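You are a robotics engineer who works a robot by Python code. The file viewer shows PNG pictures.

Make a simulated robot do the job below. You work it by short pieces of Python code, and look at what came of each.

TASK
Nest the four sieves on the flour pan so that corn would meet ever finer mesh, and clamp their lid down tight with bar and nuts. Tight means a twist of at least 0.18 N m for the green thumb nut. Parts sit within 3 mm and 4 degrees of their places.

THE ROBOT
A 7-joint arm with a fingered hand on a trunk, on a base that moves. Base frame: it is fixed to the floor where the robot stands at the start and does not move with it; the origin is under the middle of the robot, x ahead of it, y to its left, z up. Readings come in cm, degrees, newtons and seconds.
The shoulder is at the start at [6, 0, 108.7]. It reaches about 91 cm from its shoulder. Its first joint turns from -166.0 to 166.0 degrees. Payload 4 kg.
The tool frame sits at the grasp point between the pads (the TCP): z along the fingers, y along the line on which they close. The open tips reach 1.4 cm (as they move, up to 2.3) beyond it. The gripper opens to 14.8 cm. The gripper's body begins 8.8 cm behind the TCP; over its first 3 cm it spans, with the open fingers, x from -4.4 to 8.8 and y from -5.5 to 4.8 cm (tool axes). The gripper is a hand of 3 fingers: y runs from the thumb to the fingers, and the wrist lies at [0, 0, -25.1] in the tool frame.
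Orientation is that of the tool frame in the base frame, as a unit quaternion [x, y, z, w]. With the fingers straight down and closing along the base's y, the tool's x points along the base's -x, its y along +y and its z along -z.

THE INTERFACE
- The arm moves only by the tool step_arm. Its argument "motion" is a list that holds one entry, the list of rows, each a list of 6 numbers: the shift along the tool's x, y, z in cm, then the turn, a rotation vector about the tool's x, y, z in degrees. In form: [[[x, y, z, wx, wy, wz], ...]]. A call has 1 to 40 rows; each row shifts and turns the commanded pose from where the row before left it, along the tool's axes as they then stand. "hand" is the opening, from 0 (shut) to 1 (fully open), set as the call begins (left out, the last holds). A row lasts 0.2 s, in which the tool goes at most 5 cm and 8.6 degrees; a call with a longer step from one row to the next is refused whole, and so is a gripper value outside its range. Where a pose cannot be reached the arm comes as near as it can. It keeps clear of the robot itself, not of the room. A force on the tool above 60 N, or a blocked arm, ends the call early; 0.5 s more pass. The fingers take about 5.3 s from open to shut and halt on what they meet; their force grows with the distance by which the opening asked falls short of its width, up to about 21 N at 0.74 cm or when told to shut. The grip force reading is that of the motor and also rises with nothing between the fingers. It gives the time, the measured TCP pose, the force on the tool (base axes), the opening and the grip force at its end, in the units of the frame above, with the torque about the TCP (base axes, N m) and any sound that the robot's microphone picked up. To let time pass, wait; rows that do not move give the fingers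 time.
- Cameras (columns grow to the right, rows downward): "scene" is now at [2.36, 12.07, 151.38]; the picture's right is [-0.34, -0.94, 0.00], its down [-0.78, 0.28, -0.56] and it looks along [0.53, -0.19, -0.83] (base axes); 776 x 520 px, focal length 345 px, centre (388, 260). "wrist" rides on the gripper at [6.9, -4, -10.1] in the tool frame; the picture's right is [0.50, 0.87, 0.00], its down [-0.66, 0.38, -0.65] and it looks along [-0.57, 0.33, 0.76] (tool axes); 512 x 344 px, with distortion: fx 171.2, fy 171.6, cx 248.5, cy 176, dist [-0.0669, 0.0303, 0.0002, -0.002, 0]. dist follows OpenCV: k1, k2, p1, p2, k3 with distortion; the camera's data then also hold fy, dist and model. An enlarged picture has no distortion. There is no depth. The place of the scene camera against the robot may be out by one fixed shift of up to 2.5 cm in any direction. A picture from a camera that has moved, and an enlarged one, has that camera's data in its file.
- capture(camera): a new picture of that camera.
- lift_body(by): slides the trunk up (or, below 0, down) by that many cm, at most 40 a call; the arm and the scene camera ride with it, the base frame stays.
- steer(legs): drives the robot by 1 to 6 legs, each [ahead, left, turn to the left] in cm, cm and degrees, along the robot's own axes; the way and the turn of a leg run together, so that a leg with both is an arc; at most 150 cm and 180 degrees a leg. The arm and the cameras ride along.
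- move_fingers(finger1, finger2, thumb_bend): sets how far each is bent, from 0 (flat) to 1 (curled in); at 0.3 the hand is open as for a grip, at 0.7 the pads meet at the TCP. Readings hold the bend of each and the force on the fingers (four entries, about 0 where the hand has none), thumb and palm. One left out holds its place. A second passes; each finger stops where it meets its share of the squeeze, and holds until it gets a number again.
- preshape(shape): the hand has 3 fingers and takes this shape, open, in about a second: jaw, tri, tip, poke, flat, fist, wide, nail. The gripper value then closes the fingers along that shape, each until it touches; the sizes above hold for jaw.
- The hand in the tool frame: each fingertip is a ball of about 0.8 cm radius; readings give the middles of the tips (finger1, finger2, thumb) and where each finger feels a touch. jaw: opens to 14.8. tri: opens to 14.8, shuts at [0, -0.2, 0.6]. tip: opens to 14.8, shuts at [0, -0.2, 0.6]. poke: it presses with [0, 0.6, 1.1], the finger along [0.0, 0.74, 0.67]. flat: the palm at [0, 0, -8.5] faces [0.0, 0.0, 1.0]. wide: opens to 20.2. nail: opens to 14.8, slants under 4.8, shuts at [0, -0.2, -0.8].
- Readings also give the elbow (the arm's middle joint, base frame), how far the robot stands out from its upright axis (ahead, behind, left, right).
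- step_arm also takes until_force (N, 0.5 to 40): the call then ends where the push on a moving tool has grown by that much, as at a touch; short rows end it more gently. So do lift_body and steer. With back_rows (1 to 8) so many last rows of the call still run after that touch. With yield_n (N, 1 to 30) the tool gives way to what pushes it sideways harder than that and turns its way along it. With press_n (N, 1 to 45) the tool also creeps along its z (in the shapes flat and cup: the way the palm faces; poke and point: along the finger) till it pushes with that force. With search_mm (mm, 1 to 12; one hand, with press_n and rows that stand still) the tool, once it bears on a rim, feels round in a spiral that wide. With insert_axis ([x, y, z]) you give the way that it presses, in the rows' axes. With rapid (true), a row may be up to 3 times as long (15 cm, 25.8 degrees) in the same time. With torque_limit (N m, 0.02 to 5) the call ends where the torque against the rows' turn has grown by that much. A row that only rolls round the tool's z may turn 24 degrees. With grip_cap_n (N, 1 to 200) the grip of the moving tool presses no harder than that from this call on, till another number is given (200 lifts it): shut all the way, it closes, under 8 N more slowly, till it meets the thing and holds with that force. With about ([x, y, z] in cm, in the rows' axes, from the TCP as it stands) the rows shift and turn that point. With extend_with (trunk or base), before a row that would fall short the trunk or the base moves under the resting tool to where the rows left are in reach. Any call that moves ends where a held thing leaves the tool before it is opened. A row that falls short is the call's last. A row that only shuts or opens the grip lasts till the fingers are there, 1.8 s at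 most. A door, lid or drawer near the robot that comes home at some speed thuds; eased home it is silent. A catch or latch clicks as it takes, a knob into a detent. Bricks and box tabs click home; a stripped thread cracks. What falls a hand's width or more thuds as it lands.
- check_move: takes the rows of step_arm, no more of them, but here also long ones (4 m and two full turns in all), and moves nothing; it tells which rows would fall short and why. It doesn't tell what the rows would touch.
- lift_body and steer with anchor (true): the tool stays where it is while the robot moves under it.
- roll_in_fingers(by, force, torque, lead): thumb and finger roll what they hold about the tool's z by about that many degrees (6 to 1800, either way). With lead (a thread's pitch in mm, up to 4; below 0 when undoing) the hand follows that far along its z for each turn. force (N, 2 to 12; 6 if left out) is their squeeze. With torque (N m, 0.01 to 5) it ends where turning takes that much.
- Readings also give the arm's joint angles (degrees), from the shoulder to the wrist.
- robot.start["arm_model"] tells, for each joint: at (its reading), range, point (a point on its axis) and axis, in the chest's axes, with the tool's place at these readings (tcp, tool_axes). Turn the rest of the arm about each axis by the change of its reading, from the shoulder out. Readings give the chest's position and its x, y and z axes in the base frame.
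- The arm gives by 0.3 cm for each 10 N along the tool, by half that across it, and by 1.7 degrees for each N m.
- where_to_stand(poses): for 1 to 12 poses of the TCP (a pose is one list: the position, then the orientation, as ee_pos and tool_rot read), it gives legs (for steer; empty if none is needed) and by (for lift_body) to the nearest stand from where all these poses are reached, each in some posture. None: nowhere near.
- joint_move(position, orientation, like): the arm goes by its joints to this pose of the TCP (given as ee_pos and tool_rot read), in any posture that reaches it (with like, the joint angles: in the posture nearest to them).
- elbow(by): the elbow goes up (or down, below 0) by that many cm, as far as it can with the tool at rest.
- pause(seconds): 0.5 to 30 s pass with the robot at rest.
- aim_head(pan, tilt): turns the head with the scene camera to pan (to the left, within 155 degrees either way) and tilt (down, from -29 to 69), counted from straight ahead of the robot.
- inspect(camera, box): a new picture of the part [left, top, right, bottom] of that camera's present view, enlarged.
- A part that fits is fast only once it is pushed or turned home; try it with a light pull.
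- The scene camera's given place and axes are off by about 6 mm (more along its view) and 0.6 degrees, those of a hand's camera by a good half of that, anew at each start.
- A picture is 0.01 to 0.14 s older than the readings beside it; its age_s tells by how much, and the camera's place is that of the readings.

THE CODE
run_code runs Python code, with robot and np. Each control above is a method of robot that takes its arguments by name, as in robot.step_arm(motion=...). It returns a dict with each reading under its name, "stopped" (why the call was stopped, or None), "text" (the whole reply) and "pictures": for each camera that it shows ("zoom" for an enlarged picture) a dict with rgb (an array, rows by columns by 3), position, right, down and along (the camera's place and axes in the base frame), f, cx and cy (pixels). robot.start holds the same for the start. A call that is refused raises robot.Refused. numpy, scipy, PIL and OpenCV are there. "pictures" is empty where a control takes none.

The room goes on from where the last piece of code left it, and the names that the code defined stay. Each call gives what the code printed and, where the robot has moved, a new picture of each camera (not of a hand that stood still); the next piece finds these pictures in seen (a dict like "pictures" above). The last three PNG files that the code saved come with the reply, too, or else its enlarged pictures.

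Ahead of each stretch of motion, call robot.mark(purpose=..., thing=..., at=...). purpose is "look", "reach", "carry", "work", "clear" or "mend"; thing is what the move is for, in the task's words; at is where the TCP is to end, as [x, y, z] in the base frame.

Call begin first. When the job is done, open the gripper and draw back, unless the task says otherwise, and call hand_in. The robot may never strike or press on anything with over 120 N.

Request:
begin()

```text
The code runs in /workdir/runs/start0.
time: 0.0
ee_pos: [34.71, -19.14, 102.5]
tool_rot: [0.001, 1.0, 0.0, 0.0]
ft_force: [0.2, -0.1, -0.5]
torque: [0.02, 0.03, 0.0]
finger_gap: 14.8
grasp_force: 0.1
shape: jaw
bend: [0.3, 0.3, 0.3]
finger forces: [0.1, 0.0, 0.1, 0.0, 0.0, 0.0]
fingertips: [[7.12, 4.08, 0.62], [-7.11, 4.09, 0.62], [-0.04, -8.24, 0.67]]
joint angles: [35.6, 2.9, 2.0, 120.1, -0.1, 57.0, -123.5]
elbow: [10.58, -2.89, 142.12]
trunk travel left (down, up): [-52.2, 6.8]
robot x, y, heading: [-0.05, 0.16, -0.3]
stands out: [42.9, 28.5, 31.6, 28.2]
chest position: [-0.01, 0.01, 108.66]
chest axes: [[1.0, 0.0, 0.0], [0.0, 1.0, 0.0], [0.0, 0.0, 1.0]]
head pan, tilt: [-19.9, 55.6]
at 0 s; pictures: scene, wrist
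```

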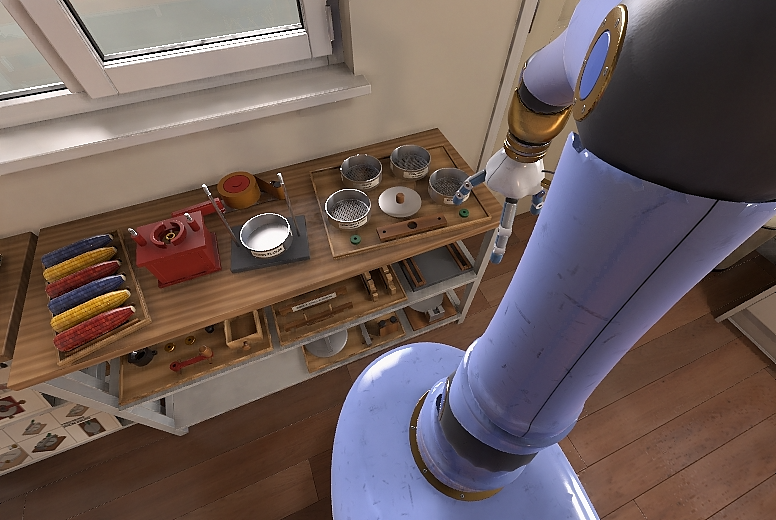

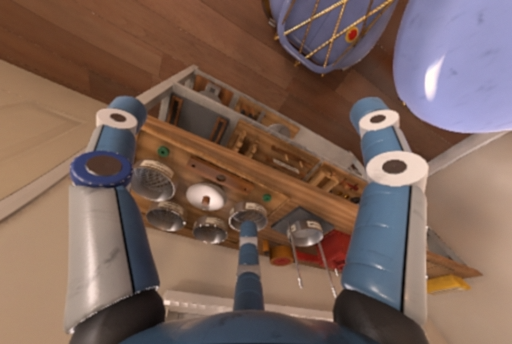

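```python
import os
from PIL import Image
print(robot.start.keys())
print(robot.start["arm_model"])
for k,v in robot.start['pictures'].items():
    print(k,{a:b for a,b in v.items() if a!='rgb'})
Z={}
def zoom(name,cam,box):
    r=robot.inspect(camera=cam,box=box)
    p=r['pictures']['zoom']; Z[name]=p
    Image.fromarray(p['rgb']).save(name+'.png')
    print(name,p['rgb'].shape,{a:b for a,b in p.items() if a!='rgb'})
    return p
zoom('tray','scene',[305,130,495,260]);
zoom('pan','scene',[185,160,335,280]);
```

```text
dict_keys(['stopped', 'text', 'time', 'ee_pos', 'tool_rot', 'ft_force', 'torque', 'finger_gap', 'grasp_force', 'shape', 'bend', 'finger forces', 'fingertips', 'joint angles', 'elbow', 'trunk travel left (down, up)', 'robot x, y, heading', 'stands out', 'chest position', 'chest axes', 'head pan, tilt', 'pictures', 'arm_model'])
{'at': [35.63, 2.91, 2.02, 120.13, -0.13, 56.96, -123.55], 'range': [[-164.0, 164.0], [-84.0, 118.0], [-147.0, 147.0], [2.0, 147.0], [-164.0, 164.0], [-115.0, 115.0], [-172.0, 172.0]], 'point': [[6.0, 0.0, -16.17], [6.0, 0.0, 0.02], [6.42, -0.3, 10.1], [10.43, -3.02, 33.45], [19.31, -8.92, 30.87], [34.67, -19.11, 18.88], [34.67, -19.11, 11.88]], 'axis': [[0.0, 0.0, -1.0], [0.5826, 0.8128, 0.0], [0.0413, -0.0296, 0.9987], [0.5536, 0.8328, 0.0018], [0.6986, -0.4632, -0.5453], [0.5526, 0.8335, 0.0], [0.0, 0.0, -1.0]], 'slides': [False, False, False, False, False, False, False], 'tcp': [34.67, -19.11, -6.19], 'tool_axes': [[-1.0, 0.0, 0.0], [0.0, 1.0, 0.0], [0.0, 0.0, -1.0]]}
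scene {'position': array([  2.36,  12.07, 151.38]), 'right': array([-0.3411, -0.94  ,  0.    ]), 'down': array([-0.7759,  0.2815, -0.5645]), 'along': array([ 0.5307, -0.1926, -0.8254]), 'f': 345.0, 'cx': 388.0, 'cy': 260.0, 'age_s': 0.023}
wrist {'position': array([ 27.81, -23.15, 112.54]), 'right': array([-4.995e-01,  8.663e-01, -5.000e-04]), 'down': array([0.6544, 0.3777, 0.6551]), 'along': array([ 0.5677,  0.3269, -0.7556]), 'f': 171.2, 'cx': 248.5, 'cy': 176.0, 'fy': 171.6, 'dist': array([-0.0669,  0.0303,  0.0002, -0.002 ,  0.    ]), 'model': 'radial', 'age_s': 0.047}
tray (520, 776, 3) {'position': array([  2.36,  12.07, 151.38]), 'right': array([-0.3411, -0.94  ,  0.    ]), 'down': array([-0.7759,  0.2815, -0.5645]), 'along': array([ 0.5307, -0.1926, -0.8254]), 'f': 1379.9, 'cx': 340.0, 'cy': 520.0, 'age_s': 0.023}
pan (520, 776, 3) {'position': array([  2.36,  12.07, 151.38]), 'right': array([-0.3411, -0.94  ,  0.    ]), 'down': array([-0.7759,  0.2815, -0.5645]), 'along': array([ 0.5307, -0.1926, -0.8254]), 'f': 1494.9, 'cx': 942.7, 'cy': 433.3, 'age_s': 0.023}
at 0 s; pictures: tray.png, pan.png
```

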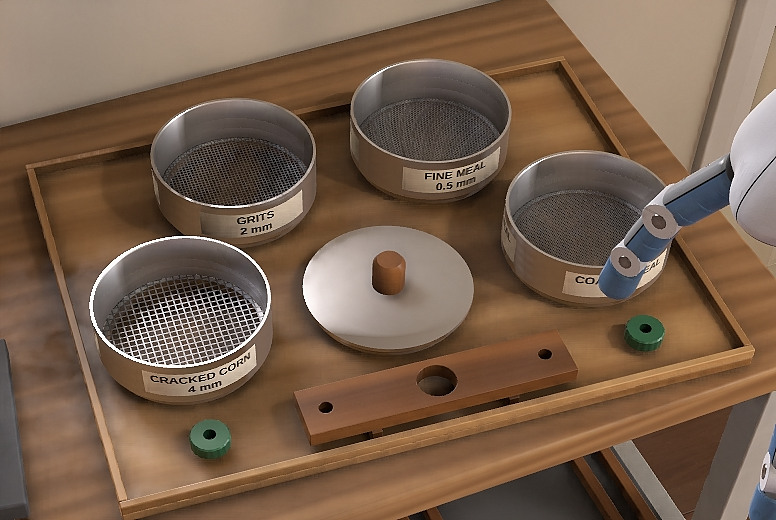

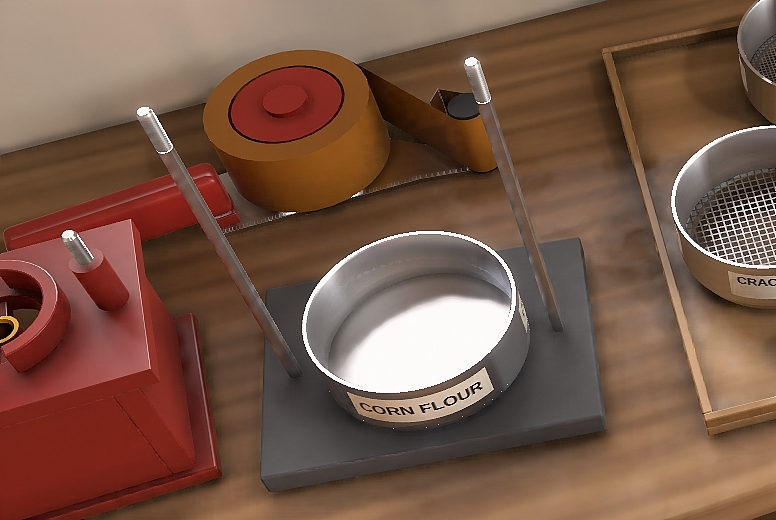

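```python
zoom('s4','scene',[315,175,425,250]);
zoom('wtray','wrist',[120,130,290,250]);
zoom('wpan','wrist',[240,195,390,305]);
```

```text
s4 (520, 776, 3) {'position': array([  2.36,  12.07, 151.38]), 'right': array([-0.3411, -0.94  ,  0.    ]), 'down': array([-0.7759,  0.2815, -0.5645]), 'along': array([ 0.5307, -0.1926, -0.8254]), 'f': 2391.8, 'cx': 512.8, 'cy': 589.3, 'age_s': 0.023}
wtray (346, 512, 3) {'position': array([ 27.81, -23.15, 112.54]), 'right': array([-4.995e-01,  8.663e-01, -5.000e-04]), 'down': array([0.6544, 0.3777, 0.6551]), 'along': array([ 0.5677,  0.3269, -0.7556]), 'f': 479.4, 'cx': 382.0, 'cy': 132.1, 'age_s': 0.047}
wpan (346, 512, 3) {'position': array([ 27.81, -23.15, 112.54]), 'right': array([-4.995e-01,  8.663e-01, -5.000e-04]), 'down': array([0.6544, 0.3777, 0.6551]), 'along': array([ 0.5677,  0.3269, -0.7556]), 'f': 515.4, 'cx': 46.4, 'cy': -57.2, 'age_s': 0.047}
at 0 s; pictures: s4.png, wtray.png, wpan.png
```

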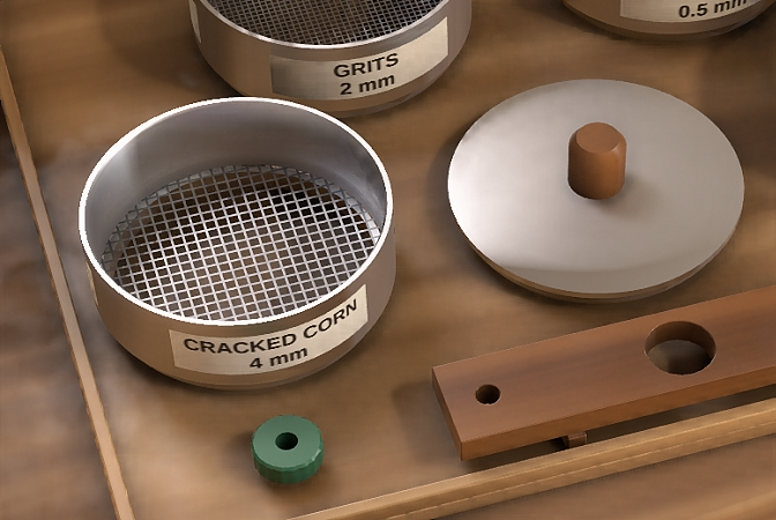

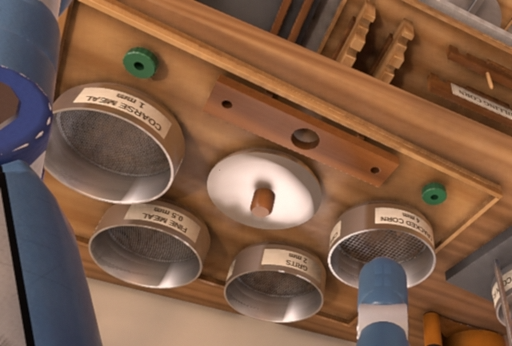

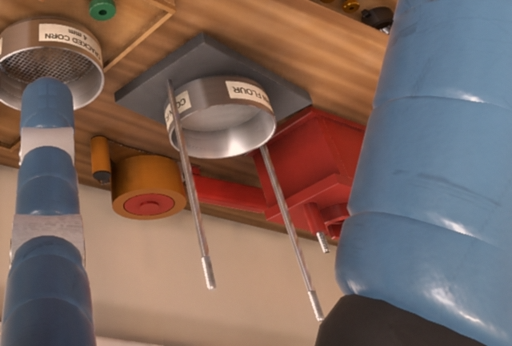

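```python
import cv2
from scipy.spatial.transform import Rotation as Rot
np.set_printoptions(precision=2,suppress=True,linewidth=160)
def ray(p,u,v):
    if 'dist' in p and p.get('dist') is not None:
        K=np.array([[p['f'],0,p['cx']],[0,p['fy'],p['cy']],[0,0,1]])
        x,y=cv2.undistortPointsIter(np.array([[[u,v]]],float),K,np.array(p['dist']),None,None,(3,100,1e-9))[0,0]
    else:
        x=(u-p['cx'])/p['f'];y=(v-p['cy'])/p['f']
    d=np.array(p['along'])+x*np.array(p['right'])+y*np.array(p['down'])
    return np.array(p['position'],float),d/np.linalg.norm(d)
def onz(p,u,v,z):
    o,d=ray(p,u,v);return o+d*(z-o[2])/d[2]
def tri(*obs):
    A=np.zeros((3,3));b=np.zeros(3);R=[ray(*o) for o in obs]
    for o,d in R:
        M=np.eye(3)-np.outer(d,d);A+=M;b+=M@o
    X=np.linalg.solve(A,b)
    return X,[round(float(np.linalg.norm(np.cross(X-o,d))),2) for o,d in R]
def proj(p,X):
    X=np.atleast_2d(X)-np.array(p['position'])
    c=np.stack([X@np.array(p['right']),X@np.array(p['down']),X@np.array(p['along'])],1)
    if 'dist' in p and p.get('dist') is not None:
        K=np.array([[p['f'],0,p['cx']],[0,p['fy'],p['cy']],[0,0,1]])
        return cv2.projectPoints(c,np.zeros(3),np.zeros(3),K,np.array(p['dist']))[0][:,0]
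    return np.stack([p['cx']+p['f']*c[:,0]/c[:,2],p['cy']+p['f']*c[:,1]/c[:,2]],1)
T,W,P,WP=Z['tray'],Z['wtray'],Z['pan'],Z['wpan']
for n,a,b in [('nutL',(209,434),(433,196)),('nutR',(645,328),(139,66)),('barL',(326,407),(375,170)),('barR',(545,354),(227,104)),('barC',(436,380),(305,138)),('knob',(388,260),(261,212)),('lid',(388,287),(264,191)),('s4',(180,302),(381,260)),('s2',(234,153),(274,296)),('s05',(431,110),(145,258))]:
    print(n,*tri((T,*a),(W,*b)))
for n,a,b in [('rodRtop',(471,62),(211,287)),('rodLtop',(144,111),(321,319)),('rodRbase',(558,329),(168,81)),('pan',(410,313),(223,131)),('cornerRF',(605,413),(204,38)),('cornerRB',(581,239),(115,99))]:
    print(n,*tri((P,*a),(WP,*b)))
```

```text
nutL [58.76  0.91 78.32] [0.1, 0.1]
nutR [ 55.38 -29.35  80.85] [0.14, 0.14]
barL [57.44 -6.94 79.42] [0.1, 0.1]
barR [ 55.92 -22.17  80.42] [0.12, 0.12]
barC [ 56.93 -14.66  79.58] [0.14, 0.14]
knob [ 66.86 -14.92  81.36] [0.21, 0.21]
lid [ 67.04 -15.08  78.44] [0.19, 0.19]
s4 [68.24 -0.09 81.14] [0.16, 0.16]
s2 [80.92 -7.96 81.58] [0.25, 0.25]
s05 [ 80.   -23.4   81.95] [0.27, 0.27]
rodRtop [65.69 14.81 98.67] [0.41, 0.41]
rodLtop [67.59 30.71 98.74] [0.4, 0.4]
rodRbase [65.39 14.85 77.7 ] [0.02, 0.02]
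pan [66.28 22.82 81.44] [0.13, 0.13]
cornerRF [57.79 13.53 77.52] [0.33, 0.33]
cornerRB [72.16 11.95 77.52] [0.25, 0.25]
at 0 s; pictures: none, as the robot has not moved
```

```python
def zoom(name,cam,box,save=True):
    r=robot.inspect(camera=cam,box=[int(round(b)) for b in box])
    p=r['pictures']['zoom']; Z[name]=p; p['cam']=cam
    if save: Image.fromarray(p['rgb']).save(name+'.png')
    return p
zoom('hand0','scene',[435,130,585,280]);
zoom('rods0','scene',[192,160,302,230]);
zoom('front0','scene',[200,220,540,450]);
```

```text
at 0 s; pictures: hand0.png, rods0.png, front0.png
```

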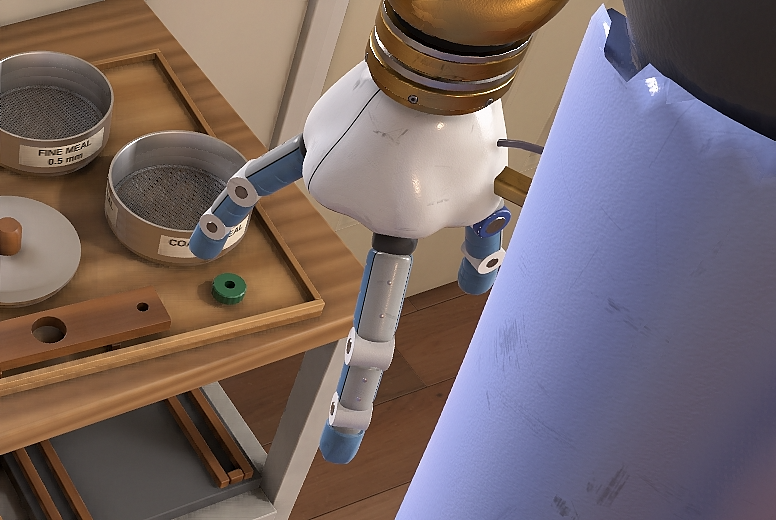

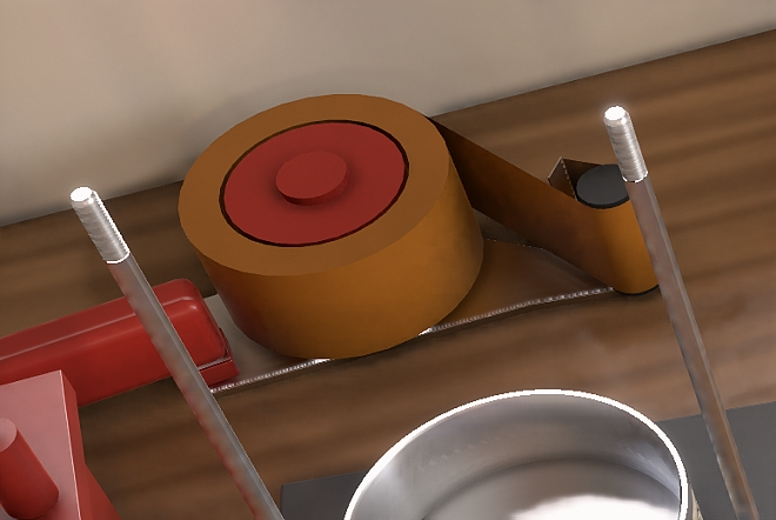

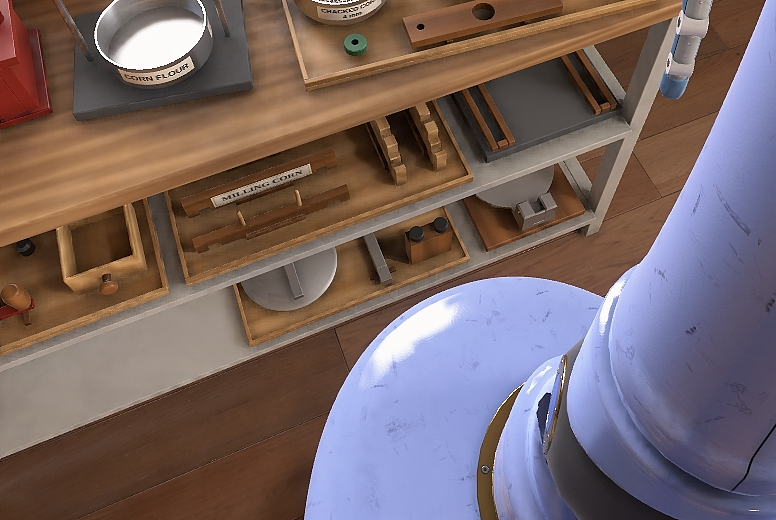

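```python
S0=robot.start['pictures']['scene'];W0=robot.start['pictures']['wrist']
F=Z['front0']
print('edge',[onz(F,*a,75) for a in [(0,246),(300,150),(590,45)]],[onz(F,*a,72) for a in [(0,246),(300,150),(590,45)]])
print('foot',onz(F,590,235,0),onz(S0,183,434,0))
print('table corners',[onz(S0,*a,76) for a in [(438,128),(41,229),(9,386),(503,221)]])
print('wrist edge',[onz(W0,*a,76) for a in [(148,116),(355,205),(480,274)]])
H=Z['hand0']
R0=Rot.from_quat(robot.start['tool_rot']).as_matrix()
for t in robot.start['fingertips']:
    X=np.array(robot.start['ee_pos'])+R0@np.array(t); print(X,proj(H,X),proj(W0,X))
def zoomat(name,cam,p,X,half,save=True):
    u,v=proj(p,X)[0]; h,w=p['rgb'].shape[:2]
    a=half; b=half*h/w
    l=min(max(u-a,0),w-2*a);t=min(max(v-b,0),h-2*b)
    return zoom(name,cam,[l,t,l+2*a,t+2*b],save)
for n,uv in dict(s4=(348,212),s2=(361,170),s05=(410,162),s1=(450,190),lid=(405,215),pan=(266,238)).items():
    zoom(n+'_0','scene',[uv[0]-60,uv[1]-40,uv[0]+60,uv[1]+40],save=n in('s05','lid','pan'))
for n,uv in dict(s4=(180,302),s2=(234,153),s05=(431,110),s1=(589,209)).items(): print(n,onz(T,*uv,81.3))
for n,uv in dict(nL=(209,434),nR=(645,328),lid=(388,287)).items(): print(n,onz(T,*uv,78))
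for n,uv in dict(bL=(326,407),bR=(545,354)).items(): print(n,onz(T,*uv,79))
```

```text
edge [array([48.24, 43.03, 75.  ]), array([48.77, 10.67, 75.  ]), array([ 51.06, -26.81,  75.  ])] [array([50.04, 44.25, 72.  ]), array([50.59, 10.61, 72.  ]), array([ 52.97, -28.33,  72.  ])]
foot [ 53.84 -42.43   0.  ] [49.01 81.33  0.  ]
table corners [array([ 98.61, -41.93,  76.  ]), array([94.17, 82.86, 76.  ]), array([47.81, 80.97, 76.  ]), array([ 52.31, -41.16,  76.  ])]
wrist edge [array([ 51.18, -35.26,  76.  ]), array([48.39, 30.69, 76.  ]), array([ 52.96, 142.81,  76.  ])]
[ 27.6  -15.05 101.88] [[304.53 465.33]] [[359.95 112.29]]
[ 41.83 -15.06 101.88] [[179.98 266.6 ]] [[248.55 224.  ]]
[ 34.73 -27.38 101.83] [[439.26 300.43]] [[136.82 111.92]]
s4 [68.31 -0.12 81.3 ]
s2 [81.57 -8.19 81.3 ]
s05 [ 81.08 -23.97  81.3 ]
s1 [ 67.   -30.66  81.3 ]
nL [59.14  0.84 78.  ]
nR [ 57.7  -31.12  78.  ]
lid [ 67.68 -15.35  78.  ]
bL [57.88 -7.08 79.  ]
bR [ 57.15 -22.91  79.  ]
at 0 s; pictures: s05_0.png, lid_0.png, pan_0.png
```

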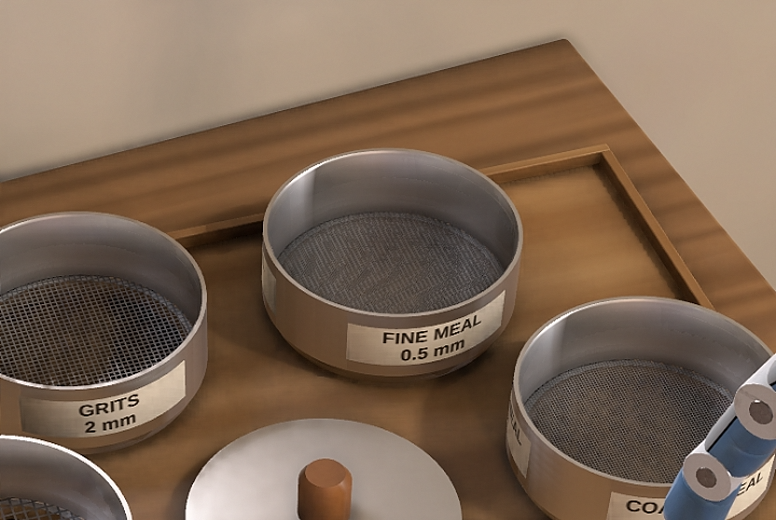

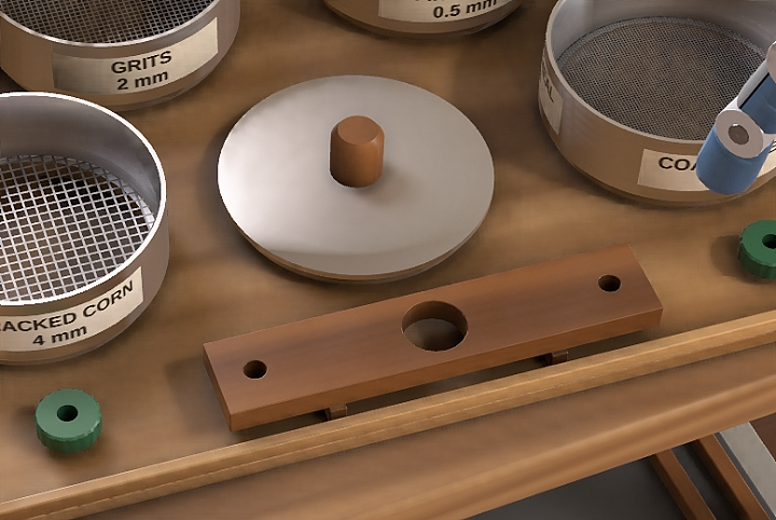

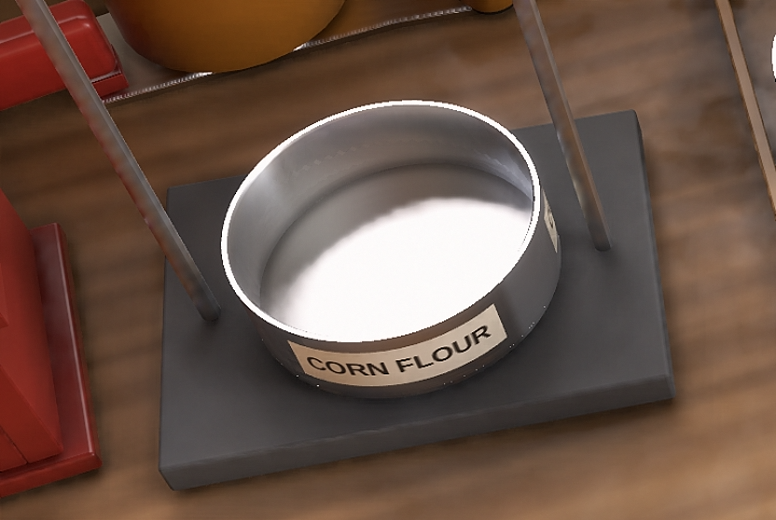

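```python
from scipy.optimize import least_squares
for k,p in Z.items(): p.setdefault('cam','wrist' if k.startswith('w') else 'scene')
S0['cam']='scene';W0['cam']='wrist'
CAL={'scene':np.zeros(9),'wrist':np.zeros(9)}
def corr(p,c=None):
    if c is None: c=CAL[p['cam']]
    M=np.stack([p['right'],p['down'],p['along']],1)
    q=dict(p);M2=M@Rot.from_rotvec(np.radians(c[3:6])).as_matrix()
    q['position']=np.array(p['position'])+M@c[:3]+c[6:9]
    q['right'],q['down'],q['along']=M2.T
    return q
def tips(r):
    R=Rot.from_quat(r['tool_rot']).as_matrix()
    return np.array(r['ee_pos'])+np.array(r['fingertips'])@R.T
OBS=[]
for n,a,b in [('nutL',(209,434),(433,196)),('nutR',(645,328),(139,66)),('barL',(326,407),(375,170)),('barR',(545,354),(227,104)),('barC',(436,380),(305,138)),('knob',(388,260),(261,212)),('lid',(388,287),(264,191)),('s4',(180,302),(381,260)),('s2',(234,153),(274,296)),('s05',(431,110),(145,258))]:
    OBS+= [(n,T,a,1.5),(n,W,b,1.5)]
for n,a,b in [('rodRtop',(471,62),(211,287)),('rodLtop',(144,111),(321,319)),('rodRbase',(558,329),(168,81)),('pan',(410,313),(223,131)),('cornerRB',(581,239),(115,99))]:
    OBS+= [(n,P,a,1.5),(n,WP,b,1.5)]
KN=[(X,H,uv,2.5) for X,uv in zip(tips(robot.start),[(339,448),(206,246),(476,279)])]
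names=sorted({o[0] for o in OBS})
X0={n:tri(*[(o[1],*o[2]) for o in OBS if o[0]==n])[0] for n in names}
def res(x):
    c={'scene':x[:9],'wrist':np.r_[x[9:15],0,0,0]};Pn=dict(zip(names,x[15:].reshape(-1,3)))
    r=[x[:9]/[.4,.4,.6,.4,.4,.4,1.3,1.3,1.3],x[9:15]/[.2,.2,.3,.25,.25,.25]]
    for n,p,uv,s in OBS: r.append((proj(corr(p,c[p['cam']]),Pn[n])[0]-uv)/s)
    for X,p,uv,s in KN: r.append((proj(corr(p,c[p['cam']]),X)[0]-uv)/s)
    for a,b in [('nutL','nutR'),('barL','barR'),('barL','barC'),('s4','s2'),('s4','s05'),('rodRtop','rodLtop')]: r.append([(Pn[a][2]-Pn[b][2])/.05])
    r.append((Pn['rodRtop']-Pn['rodRbase'])[:2]/.05);r.append((Pn['knob']-Pn['lid'])[:2]/.2)
    return np.concatenate(r)
s=least_squares(res,np.r_[np.zeros(15),np.concatenate([X0[n] for n in names])])
print(s.cost,s.x[:9],s.x[9:15])
for n,X in zip(names,s.x[15:].reshape(-1,3)):print(n,X)
CAL['scene']=s.x[:9].copy()
Fc=corr(F);Sc=corr(S0)
print([onz(Sc,*a,72) for a in [(438,128),(41,229),(9,386),(503,221)]],onz(Fc,590,235,0),onz(Sc,183,434,0))
print([onz(W0,*a,72) for a in [(148,116),(355,205),(480,274)]])
```

```text
8.547902884144916 [-0.1   0.13  0.35  0.56  0.05 -0.05  0.21  1.05 -2.12] [ 0.1  -0.08  0.22  0.27  0.12  0.05]
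barC [ 58.18 -14.01  77.5 ]
barL [58.5  -6.13 77.5 ]
barR [ 57.83 -21.93  77.5 ]
cornerRB [72.67 12.72 76.41]
knob [ 68.4  -14.36  79.25]
lid [ 68.43 -14.46  76.43]
nutL [59.42  1.78 76.92]
nutR [ 58.12 -29.87  76.92]
pan [66.35 23.45 80.58]
rodLtop [67.5  31.2  97.89]
rodRbase [65.68 15.57 76.63]
rodRtop [65.68 15.55 97.87]
s05 [ 81.88 -23.09  79.86]
s2 [82.23 -7.28 79.86]
s4 [68.89  0.74 79.86]
[array([103.  , -43.03,  72.  ]), array([97.61, 85.54, 72.  ]), array([49.77, 83.21, 72.  ]), array([ 54.8 , -41.94,  72.  ])] [ 54.88 -41.33  -0.  ] [49.89 80.69  0.  ]
[array([ 53.74, -36.59,  72.  ]), array([50.64, 36.59, 72.  ]), array([ 55.71, 160.97,  72.  ])]
at 0 s; pictures: none, as the robot has not moved
```

```python
LOG=[robot.start]
def show(r,full=False):
    LOG.append(r)
    if full: print(r['text']);return r
    print('t',r['time'],'pos',r['ee_pos'],'rot',r['tool_rot'],'F',r['ft_force'],'T',r['torque'],'gap',r['finger_gap'],'gf',r['grasp_force'],'ff',r['finger forces'],'stop',r['stopped'])
    return r
zoom('rodL_0','scene',[180,165,260,220],False);zoom('rodR_0','scene',[240,160,320,215],False);zoom('nutR_0','scene',[410,185,505,250],False)
robot.mark(purpose='reach',thing='fine meal sieve',at=[51.7,-22.1,102.5])
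r=show(robot.steer(legs=[[17,-3,0]]),True)
```

```text
time: 1.8
ee_pos: [51.3, -22.11, 102.47]
tool_rot: [0.002, 1.0, -0.001, 0.0]
ft_force: [-0.5, 0.4, -0.9]
torque: [0.01, 0.01, 0.02]
finger_gap: 14.8
grasp_force: 0.1
shape: jaw
bend: [0.3, 0.3, 0.3]
finger forces: [0.0, 0.0, 0.1, 0.0, 0.1, 0.1]
fingertips: [[7.12, 4.08, 0.62], [-7.11, 4.09, 0.62], [-0.04, -8.24, 0.67]]
joint angles: [35.6, 2.9, 2.0, 120.1, -0.1, 57.0, -123.5]
elbow: [26.97, -6.04, 142.06]
trunk travel left (down, up): [-52.2, 6.8]
robot x, y, heading: [16.74, -2.91, -0.2]
stands out: [42.9, 31.7, 31.6, 29.2]
chest position: [16.71, -2.97, 108.66]
chest axes: [[1.0, -0.0033, 0.0003], [0.0033, 1.0, 0.0001], [-0.0003, -0.0001, 1.0]]
head pan, tilt: [-19.9, 55.6]
at 2 s; pictures: scene, wrist, 016_zoom.png, 017_zoom.png, 018_zoom.png
```

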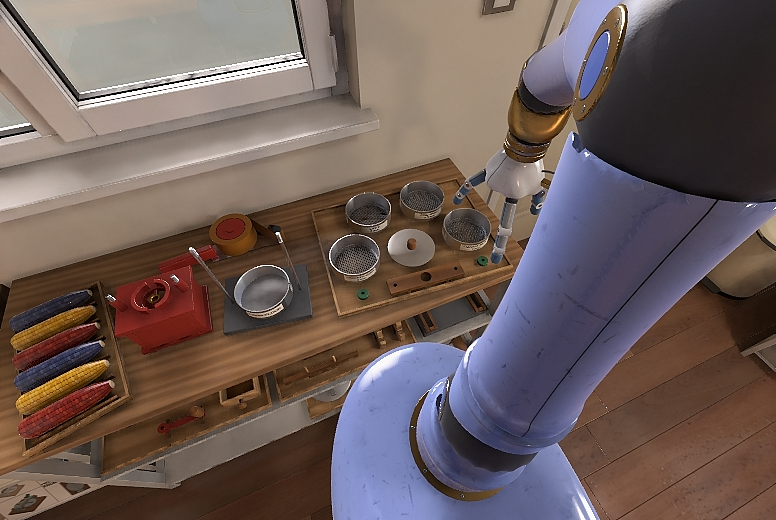

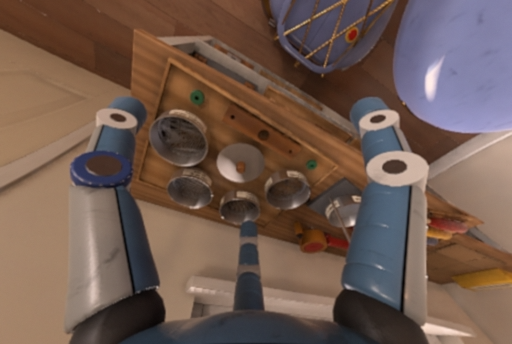

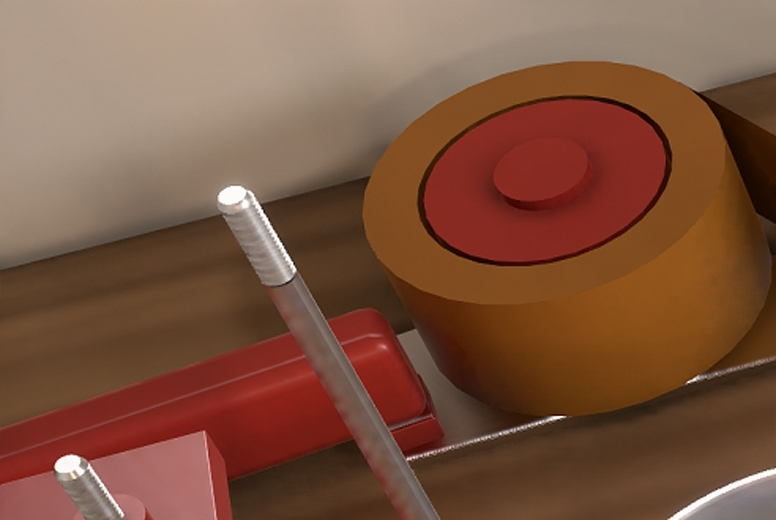

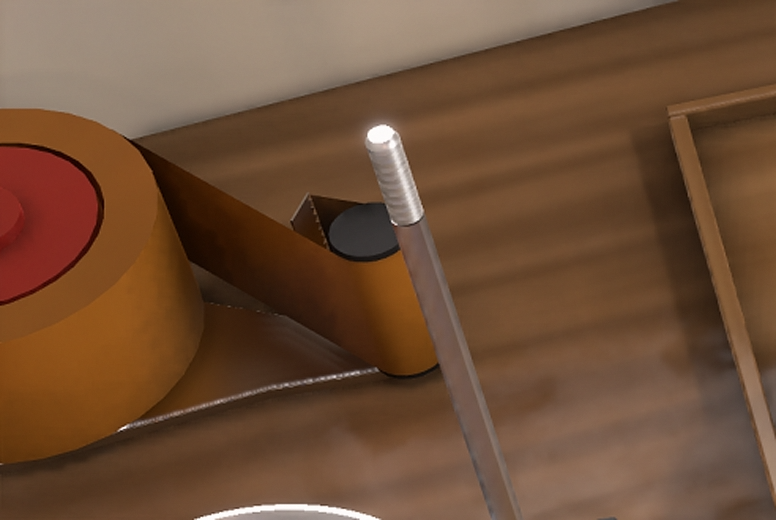

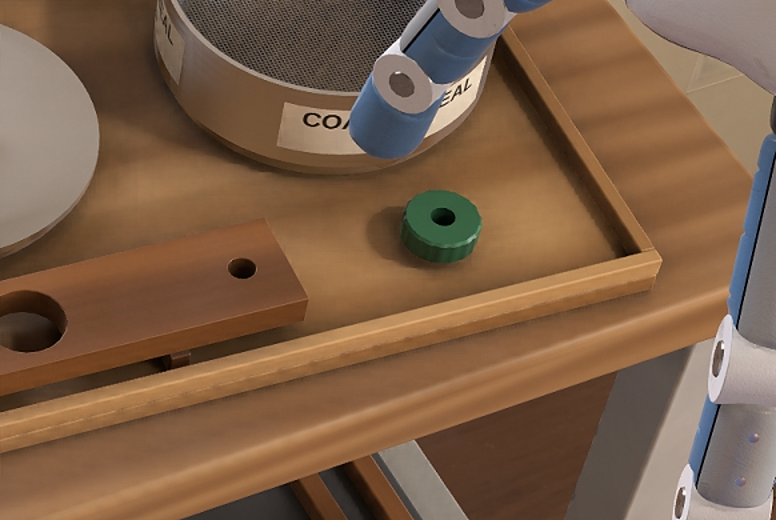

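```python
S1=dict(seen['scene'],cam='scene');W1=dict(seen['wrist'],cam='wrist')
print({a:b for a,b in S1.items() if a!='rgb'});print({a:b for a,b in W1.items() if a!='rgb'})
for n,uv in dict(s4=(355,268),s2=(368,212),s05=(422,200),s1=(466,238),lid=(420,262),pan=(266,295),rods=(238,255)).items():
    zoom(n+'_1','scene',[uv[0]-60,uv[1]-40,uv[0]+60,uv[1]+40],save=True)
zoom('wtray1','wrist',[140,75,325,230],True)
zoom('wnutR1','wrist',[145,80,265,170],True)
zoom('wnutL1','wrist',[210,120,335,215],True)
print({a:b for a,b in Z['wnutL1'].items() if a!='rgb'})
```

```text
{'position': array([ 19.05,   9.11, 151.38]), 'right': array([-0.34, -0.94, -0.  ]), 'down': array([-0.77,  0.28, -0.56]), 'along': array([ 0.53, -0.19, -0.83]), 'f': 345.0, 'cx': 388.0, 'cy': 260.0, 'age_s': 0.023, 'cam': 'scene'}
{'position': array([ 44.41, -26.05, 112.43]), 'right': array([-0.5 ,  0.87,  0.  ]), 'down': array([0.66, 0.38, 0.65]), 'along': array([ 0.57,  0.33, -0.76]), 'f': 171.2, 'cx': 248.5, 'cy': 176.0, 'fy': 171.6, 'dist': array([-0.07,  0.03,  0.  , -0.  ,  0.  ]), 'model': 'radial', 'age_s': 0.047, 'cam': 'wrist'}
{'position': array([ 44.41, -26.05, 112.43]), 'right': array([-0.5 ,  0.87,  0.  ]), 'down': array([0.66, 0.38, 0.65]), 'along': array([ 0.57,  0.33, -0.76]), 'f': 610.2, 'cx': 167.1, 'cy': 203.9, 'age_s': 0.047, 'cam': 'wrist'}
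at 2 s; pictures: wtray1.png, wnutR1.png, wnutL1.png
```

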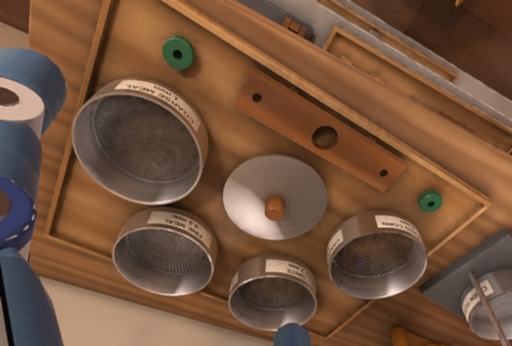

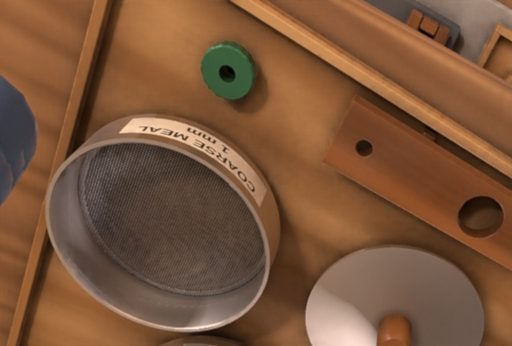

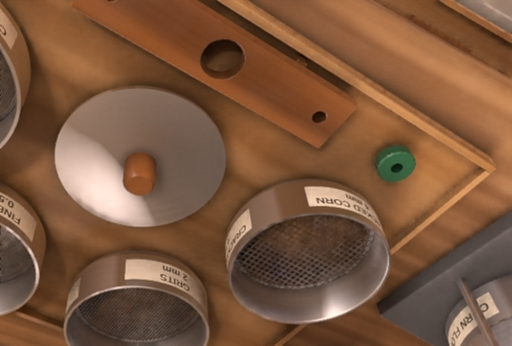

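View /workdir/runs/start0/rods_1.png

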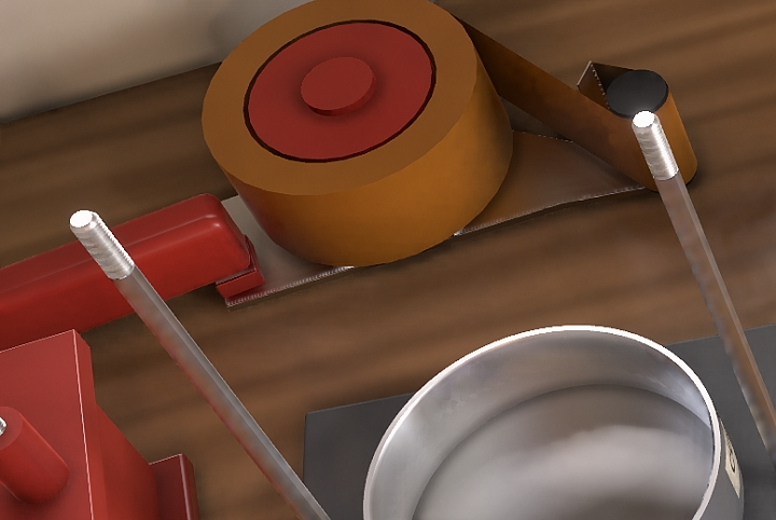

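View /workdir/runs/start0/pan_1.png

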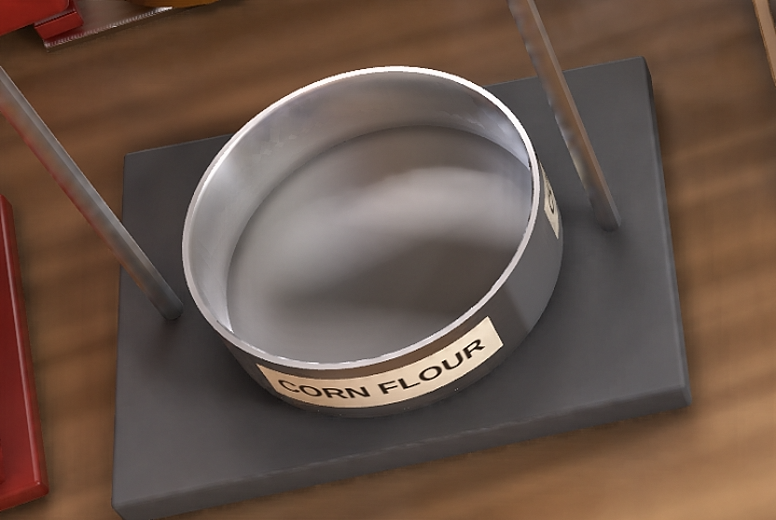

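View /workdir/runs/start0/lid_1.png

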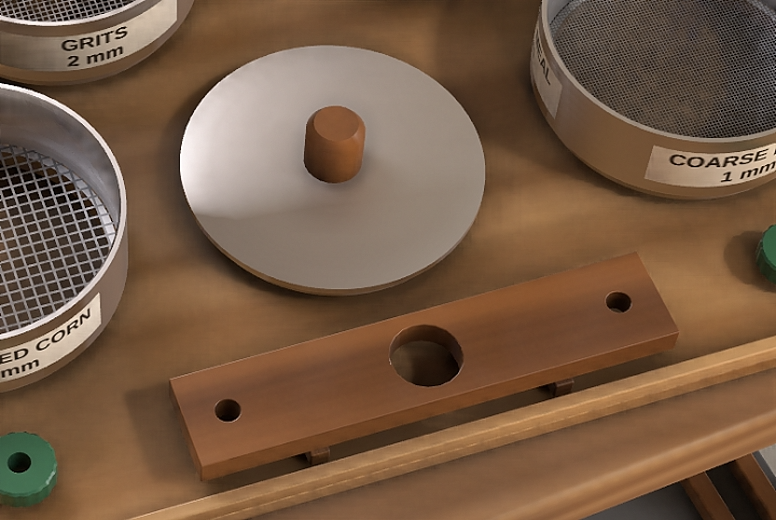

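View /workdir/runs/start0/s1_1.png

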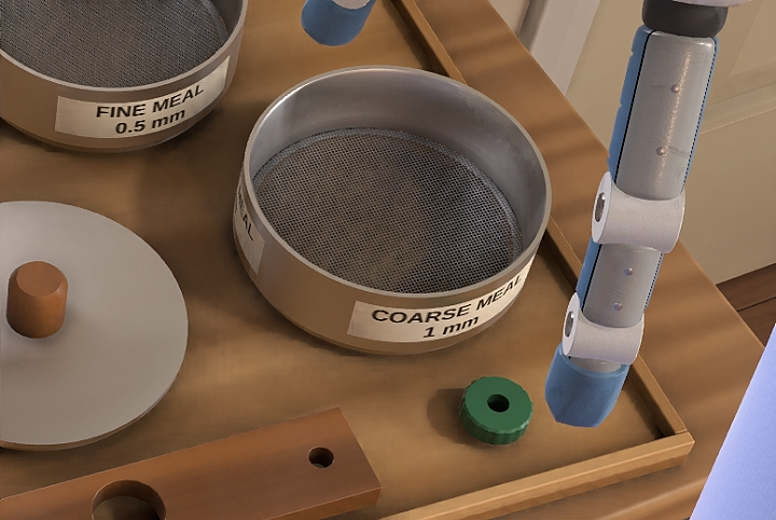

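```python
from scipy.ndimage import map_coordinates,gaussian_filter
from PIL import ImageDraw
def circ(c,r,n=72):
    a=np.linspace(0,2*np.pi,n,endpoint=False);return np.array(c)+r*np.stack([np.cos(a),np.sin(a),0*a],1)
def edges(p,c,r,sign=-1,ch=(0,0,1),search=14,n=72,band=4,pts=None):
    im=gaussian_filter(p['rgb'].astype(float)@np.array(ch,float),0.8)
    uv=proj(corr(p),circ(c,r,n) if pts is None else pts);t=np.roll(uv,-1,0)-np.roll(uv,1,0);nn=np.stack([t[:,1],-t[:,0]],1);nn/=np.linalg.norm(nn,axis=1)[:,None]
    m=uv.mean(0)
    if np.mean(((uv-m)*nn).sum(1))<0: nn=-nn
    def g(q,nn):
        a=q+nn*.7;b=q-nn*.7
        v=(map_coordinates(im,[a[...,1],a[...,0]],order=1,mode='nearest')-map_coordinates(im,[b[...,1],b[...,0]],order=1,mode='nearest'))
        return np.abs(v) if sign==0 else sign*v
    best=(-1e9,None);R=np.linalg.norm(uv-m,axis=1).mean()
    sh=np.stack(np.meshgrid(np.arange(-search,search+1),np.arange(-search,search+1)),-1).reshape(-1,1,2)
    for ds in np.arange(-4,4.1,1)*min(1,R/30):
        q=m+(uv-m)*(1+ds/R)+sh;sc=np.clip(g(q,nn),-8,15).sum(1);i=sc.argmax()
        if sc[i]>best[0]:best=(sc[i],q[i])
    uv=best[1];band=min(band,R*.3);s=np.arange(-band,band+.01,.1)
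    G=g(uv[:,None]+nn[:,None]*s[None,:,None],nn[:,None]);i=G.argmax(1);e=uv+nn*s[i][:,None]
    h,w=im.shape
    ok=(G.max(1)>4)&(i>0)&(i<len(s)-1)&(e[:,0]>3)&(e[:,0]<w-4)&(e[:,1]>3)&(e[:,1]<h-4)
    return e[ok]
C=dict(s4=[68.89,.74,79.86],s2=[82.23,-7.28,79.86],s05=[81.88,-23.09,79.86],s1=[67.8,-29.8,79.86],pan=[66.35,23.45,80.58],lid=[68.43,-14.46,76.43],barL=[58.5,-6.13,77.5],barC=[58.18,-14.01,77.5],barR=[57.83,-21.93,77.5],nutL=[59.42,1.78,76.92],nutR=[58.12,-29.87,76.92])
C={k:np.array(v) for k,v in C.items()}
RAD=dict(s=6.15,lid=6.15,barH=.48,barC=1.4,nut=.4)
cls=dict(s4='s',s2='s',s05='s',s1='s',pan='s',lid='lid',barL='barH',barR='barH',barC='barC',nutL='nut',nutR='nut')
OPT=dict(s=dict(sign=-1,ch=(0,0,1)),lid=dict(sign=-1,ch=(0,0,1)),barH=dict(sign=1,ch=(1,0,0),n=24),barC=dict(sign=1,ch=(1,0,0),n=36),nut=dict(sign=1,ch=(0,1,0),n=24))
E={}
plan={'s4_0':['s4'],'s2_0':['s2'],'s05_0':['s05'],'lid_0':['lid','barL','barR','barC','nutL'],'pan_0':['pan'],'nutR_0':['nutR'],'s1_0':['s1'],
's4_1':['s4','nutL'],'s2_1':['s2'],'s05_1':['s05'],'s1_1':['s1','nutR'],'lid_1':['lid','barL','barR','barC'],'pan_1':['pan'],
'wtray':['s4','s2','s05','s1','lid','barL','barR','barC','nutL','nutR'],'wpan':['pan'],'wtray1':['s05','s2'],'wnutR1':['s1','nutR','barR'],'wnutL1':['lid','s4','nutL','barL','barC']}
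def sheet(keys,fn='sheet.png',cols=7,sz=200):
    rows=(len(keys)+cols-1)//cols;out=Image.new('RGB',(cols*sz,rows*sz))
    for j,(im,n) in enumerate(keys):
        e=E[im,n];m=(e.max(0)+e.min(0))/2;h=max((e.max(0)-e.min(0)).max()*.6,22)
        b=[int(m[0]-h),int(m[1]-h)];L=int(2*h)
        t=Image.fromarray(Z[im]['rgb']).crop([b[0],b[1],b[0]+L,b[1]+L]).resize((sz,sz),Image.BICUBIC);d=ImageDraw.Draw(t)
        for q in (e-b+.5)*sz/L: d.rectangle([q[0]-.5,q[1]-.5,q[0]+.5,q[1]+.5],fill=(255,0,0))
        d.text((2,2),im+' '+n);out.paste(t,(j%cols*sz,j//cols*sz))
    out.save(fn)
for im,ns in plan.items():
    for n in ns: E[im,n]=edges(Z[im],C[n],RAD[cls[n]],**OPT[cls[n]])
sheet(list(E))
```

```text
at 2 s; pictures: sheet.png
```

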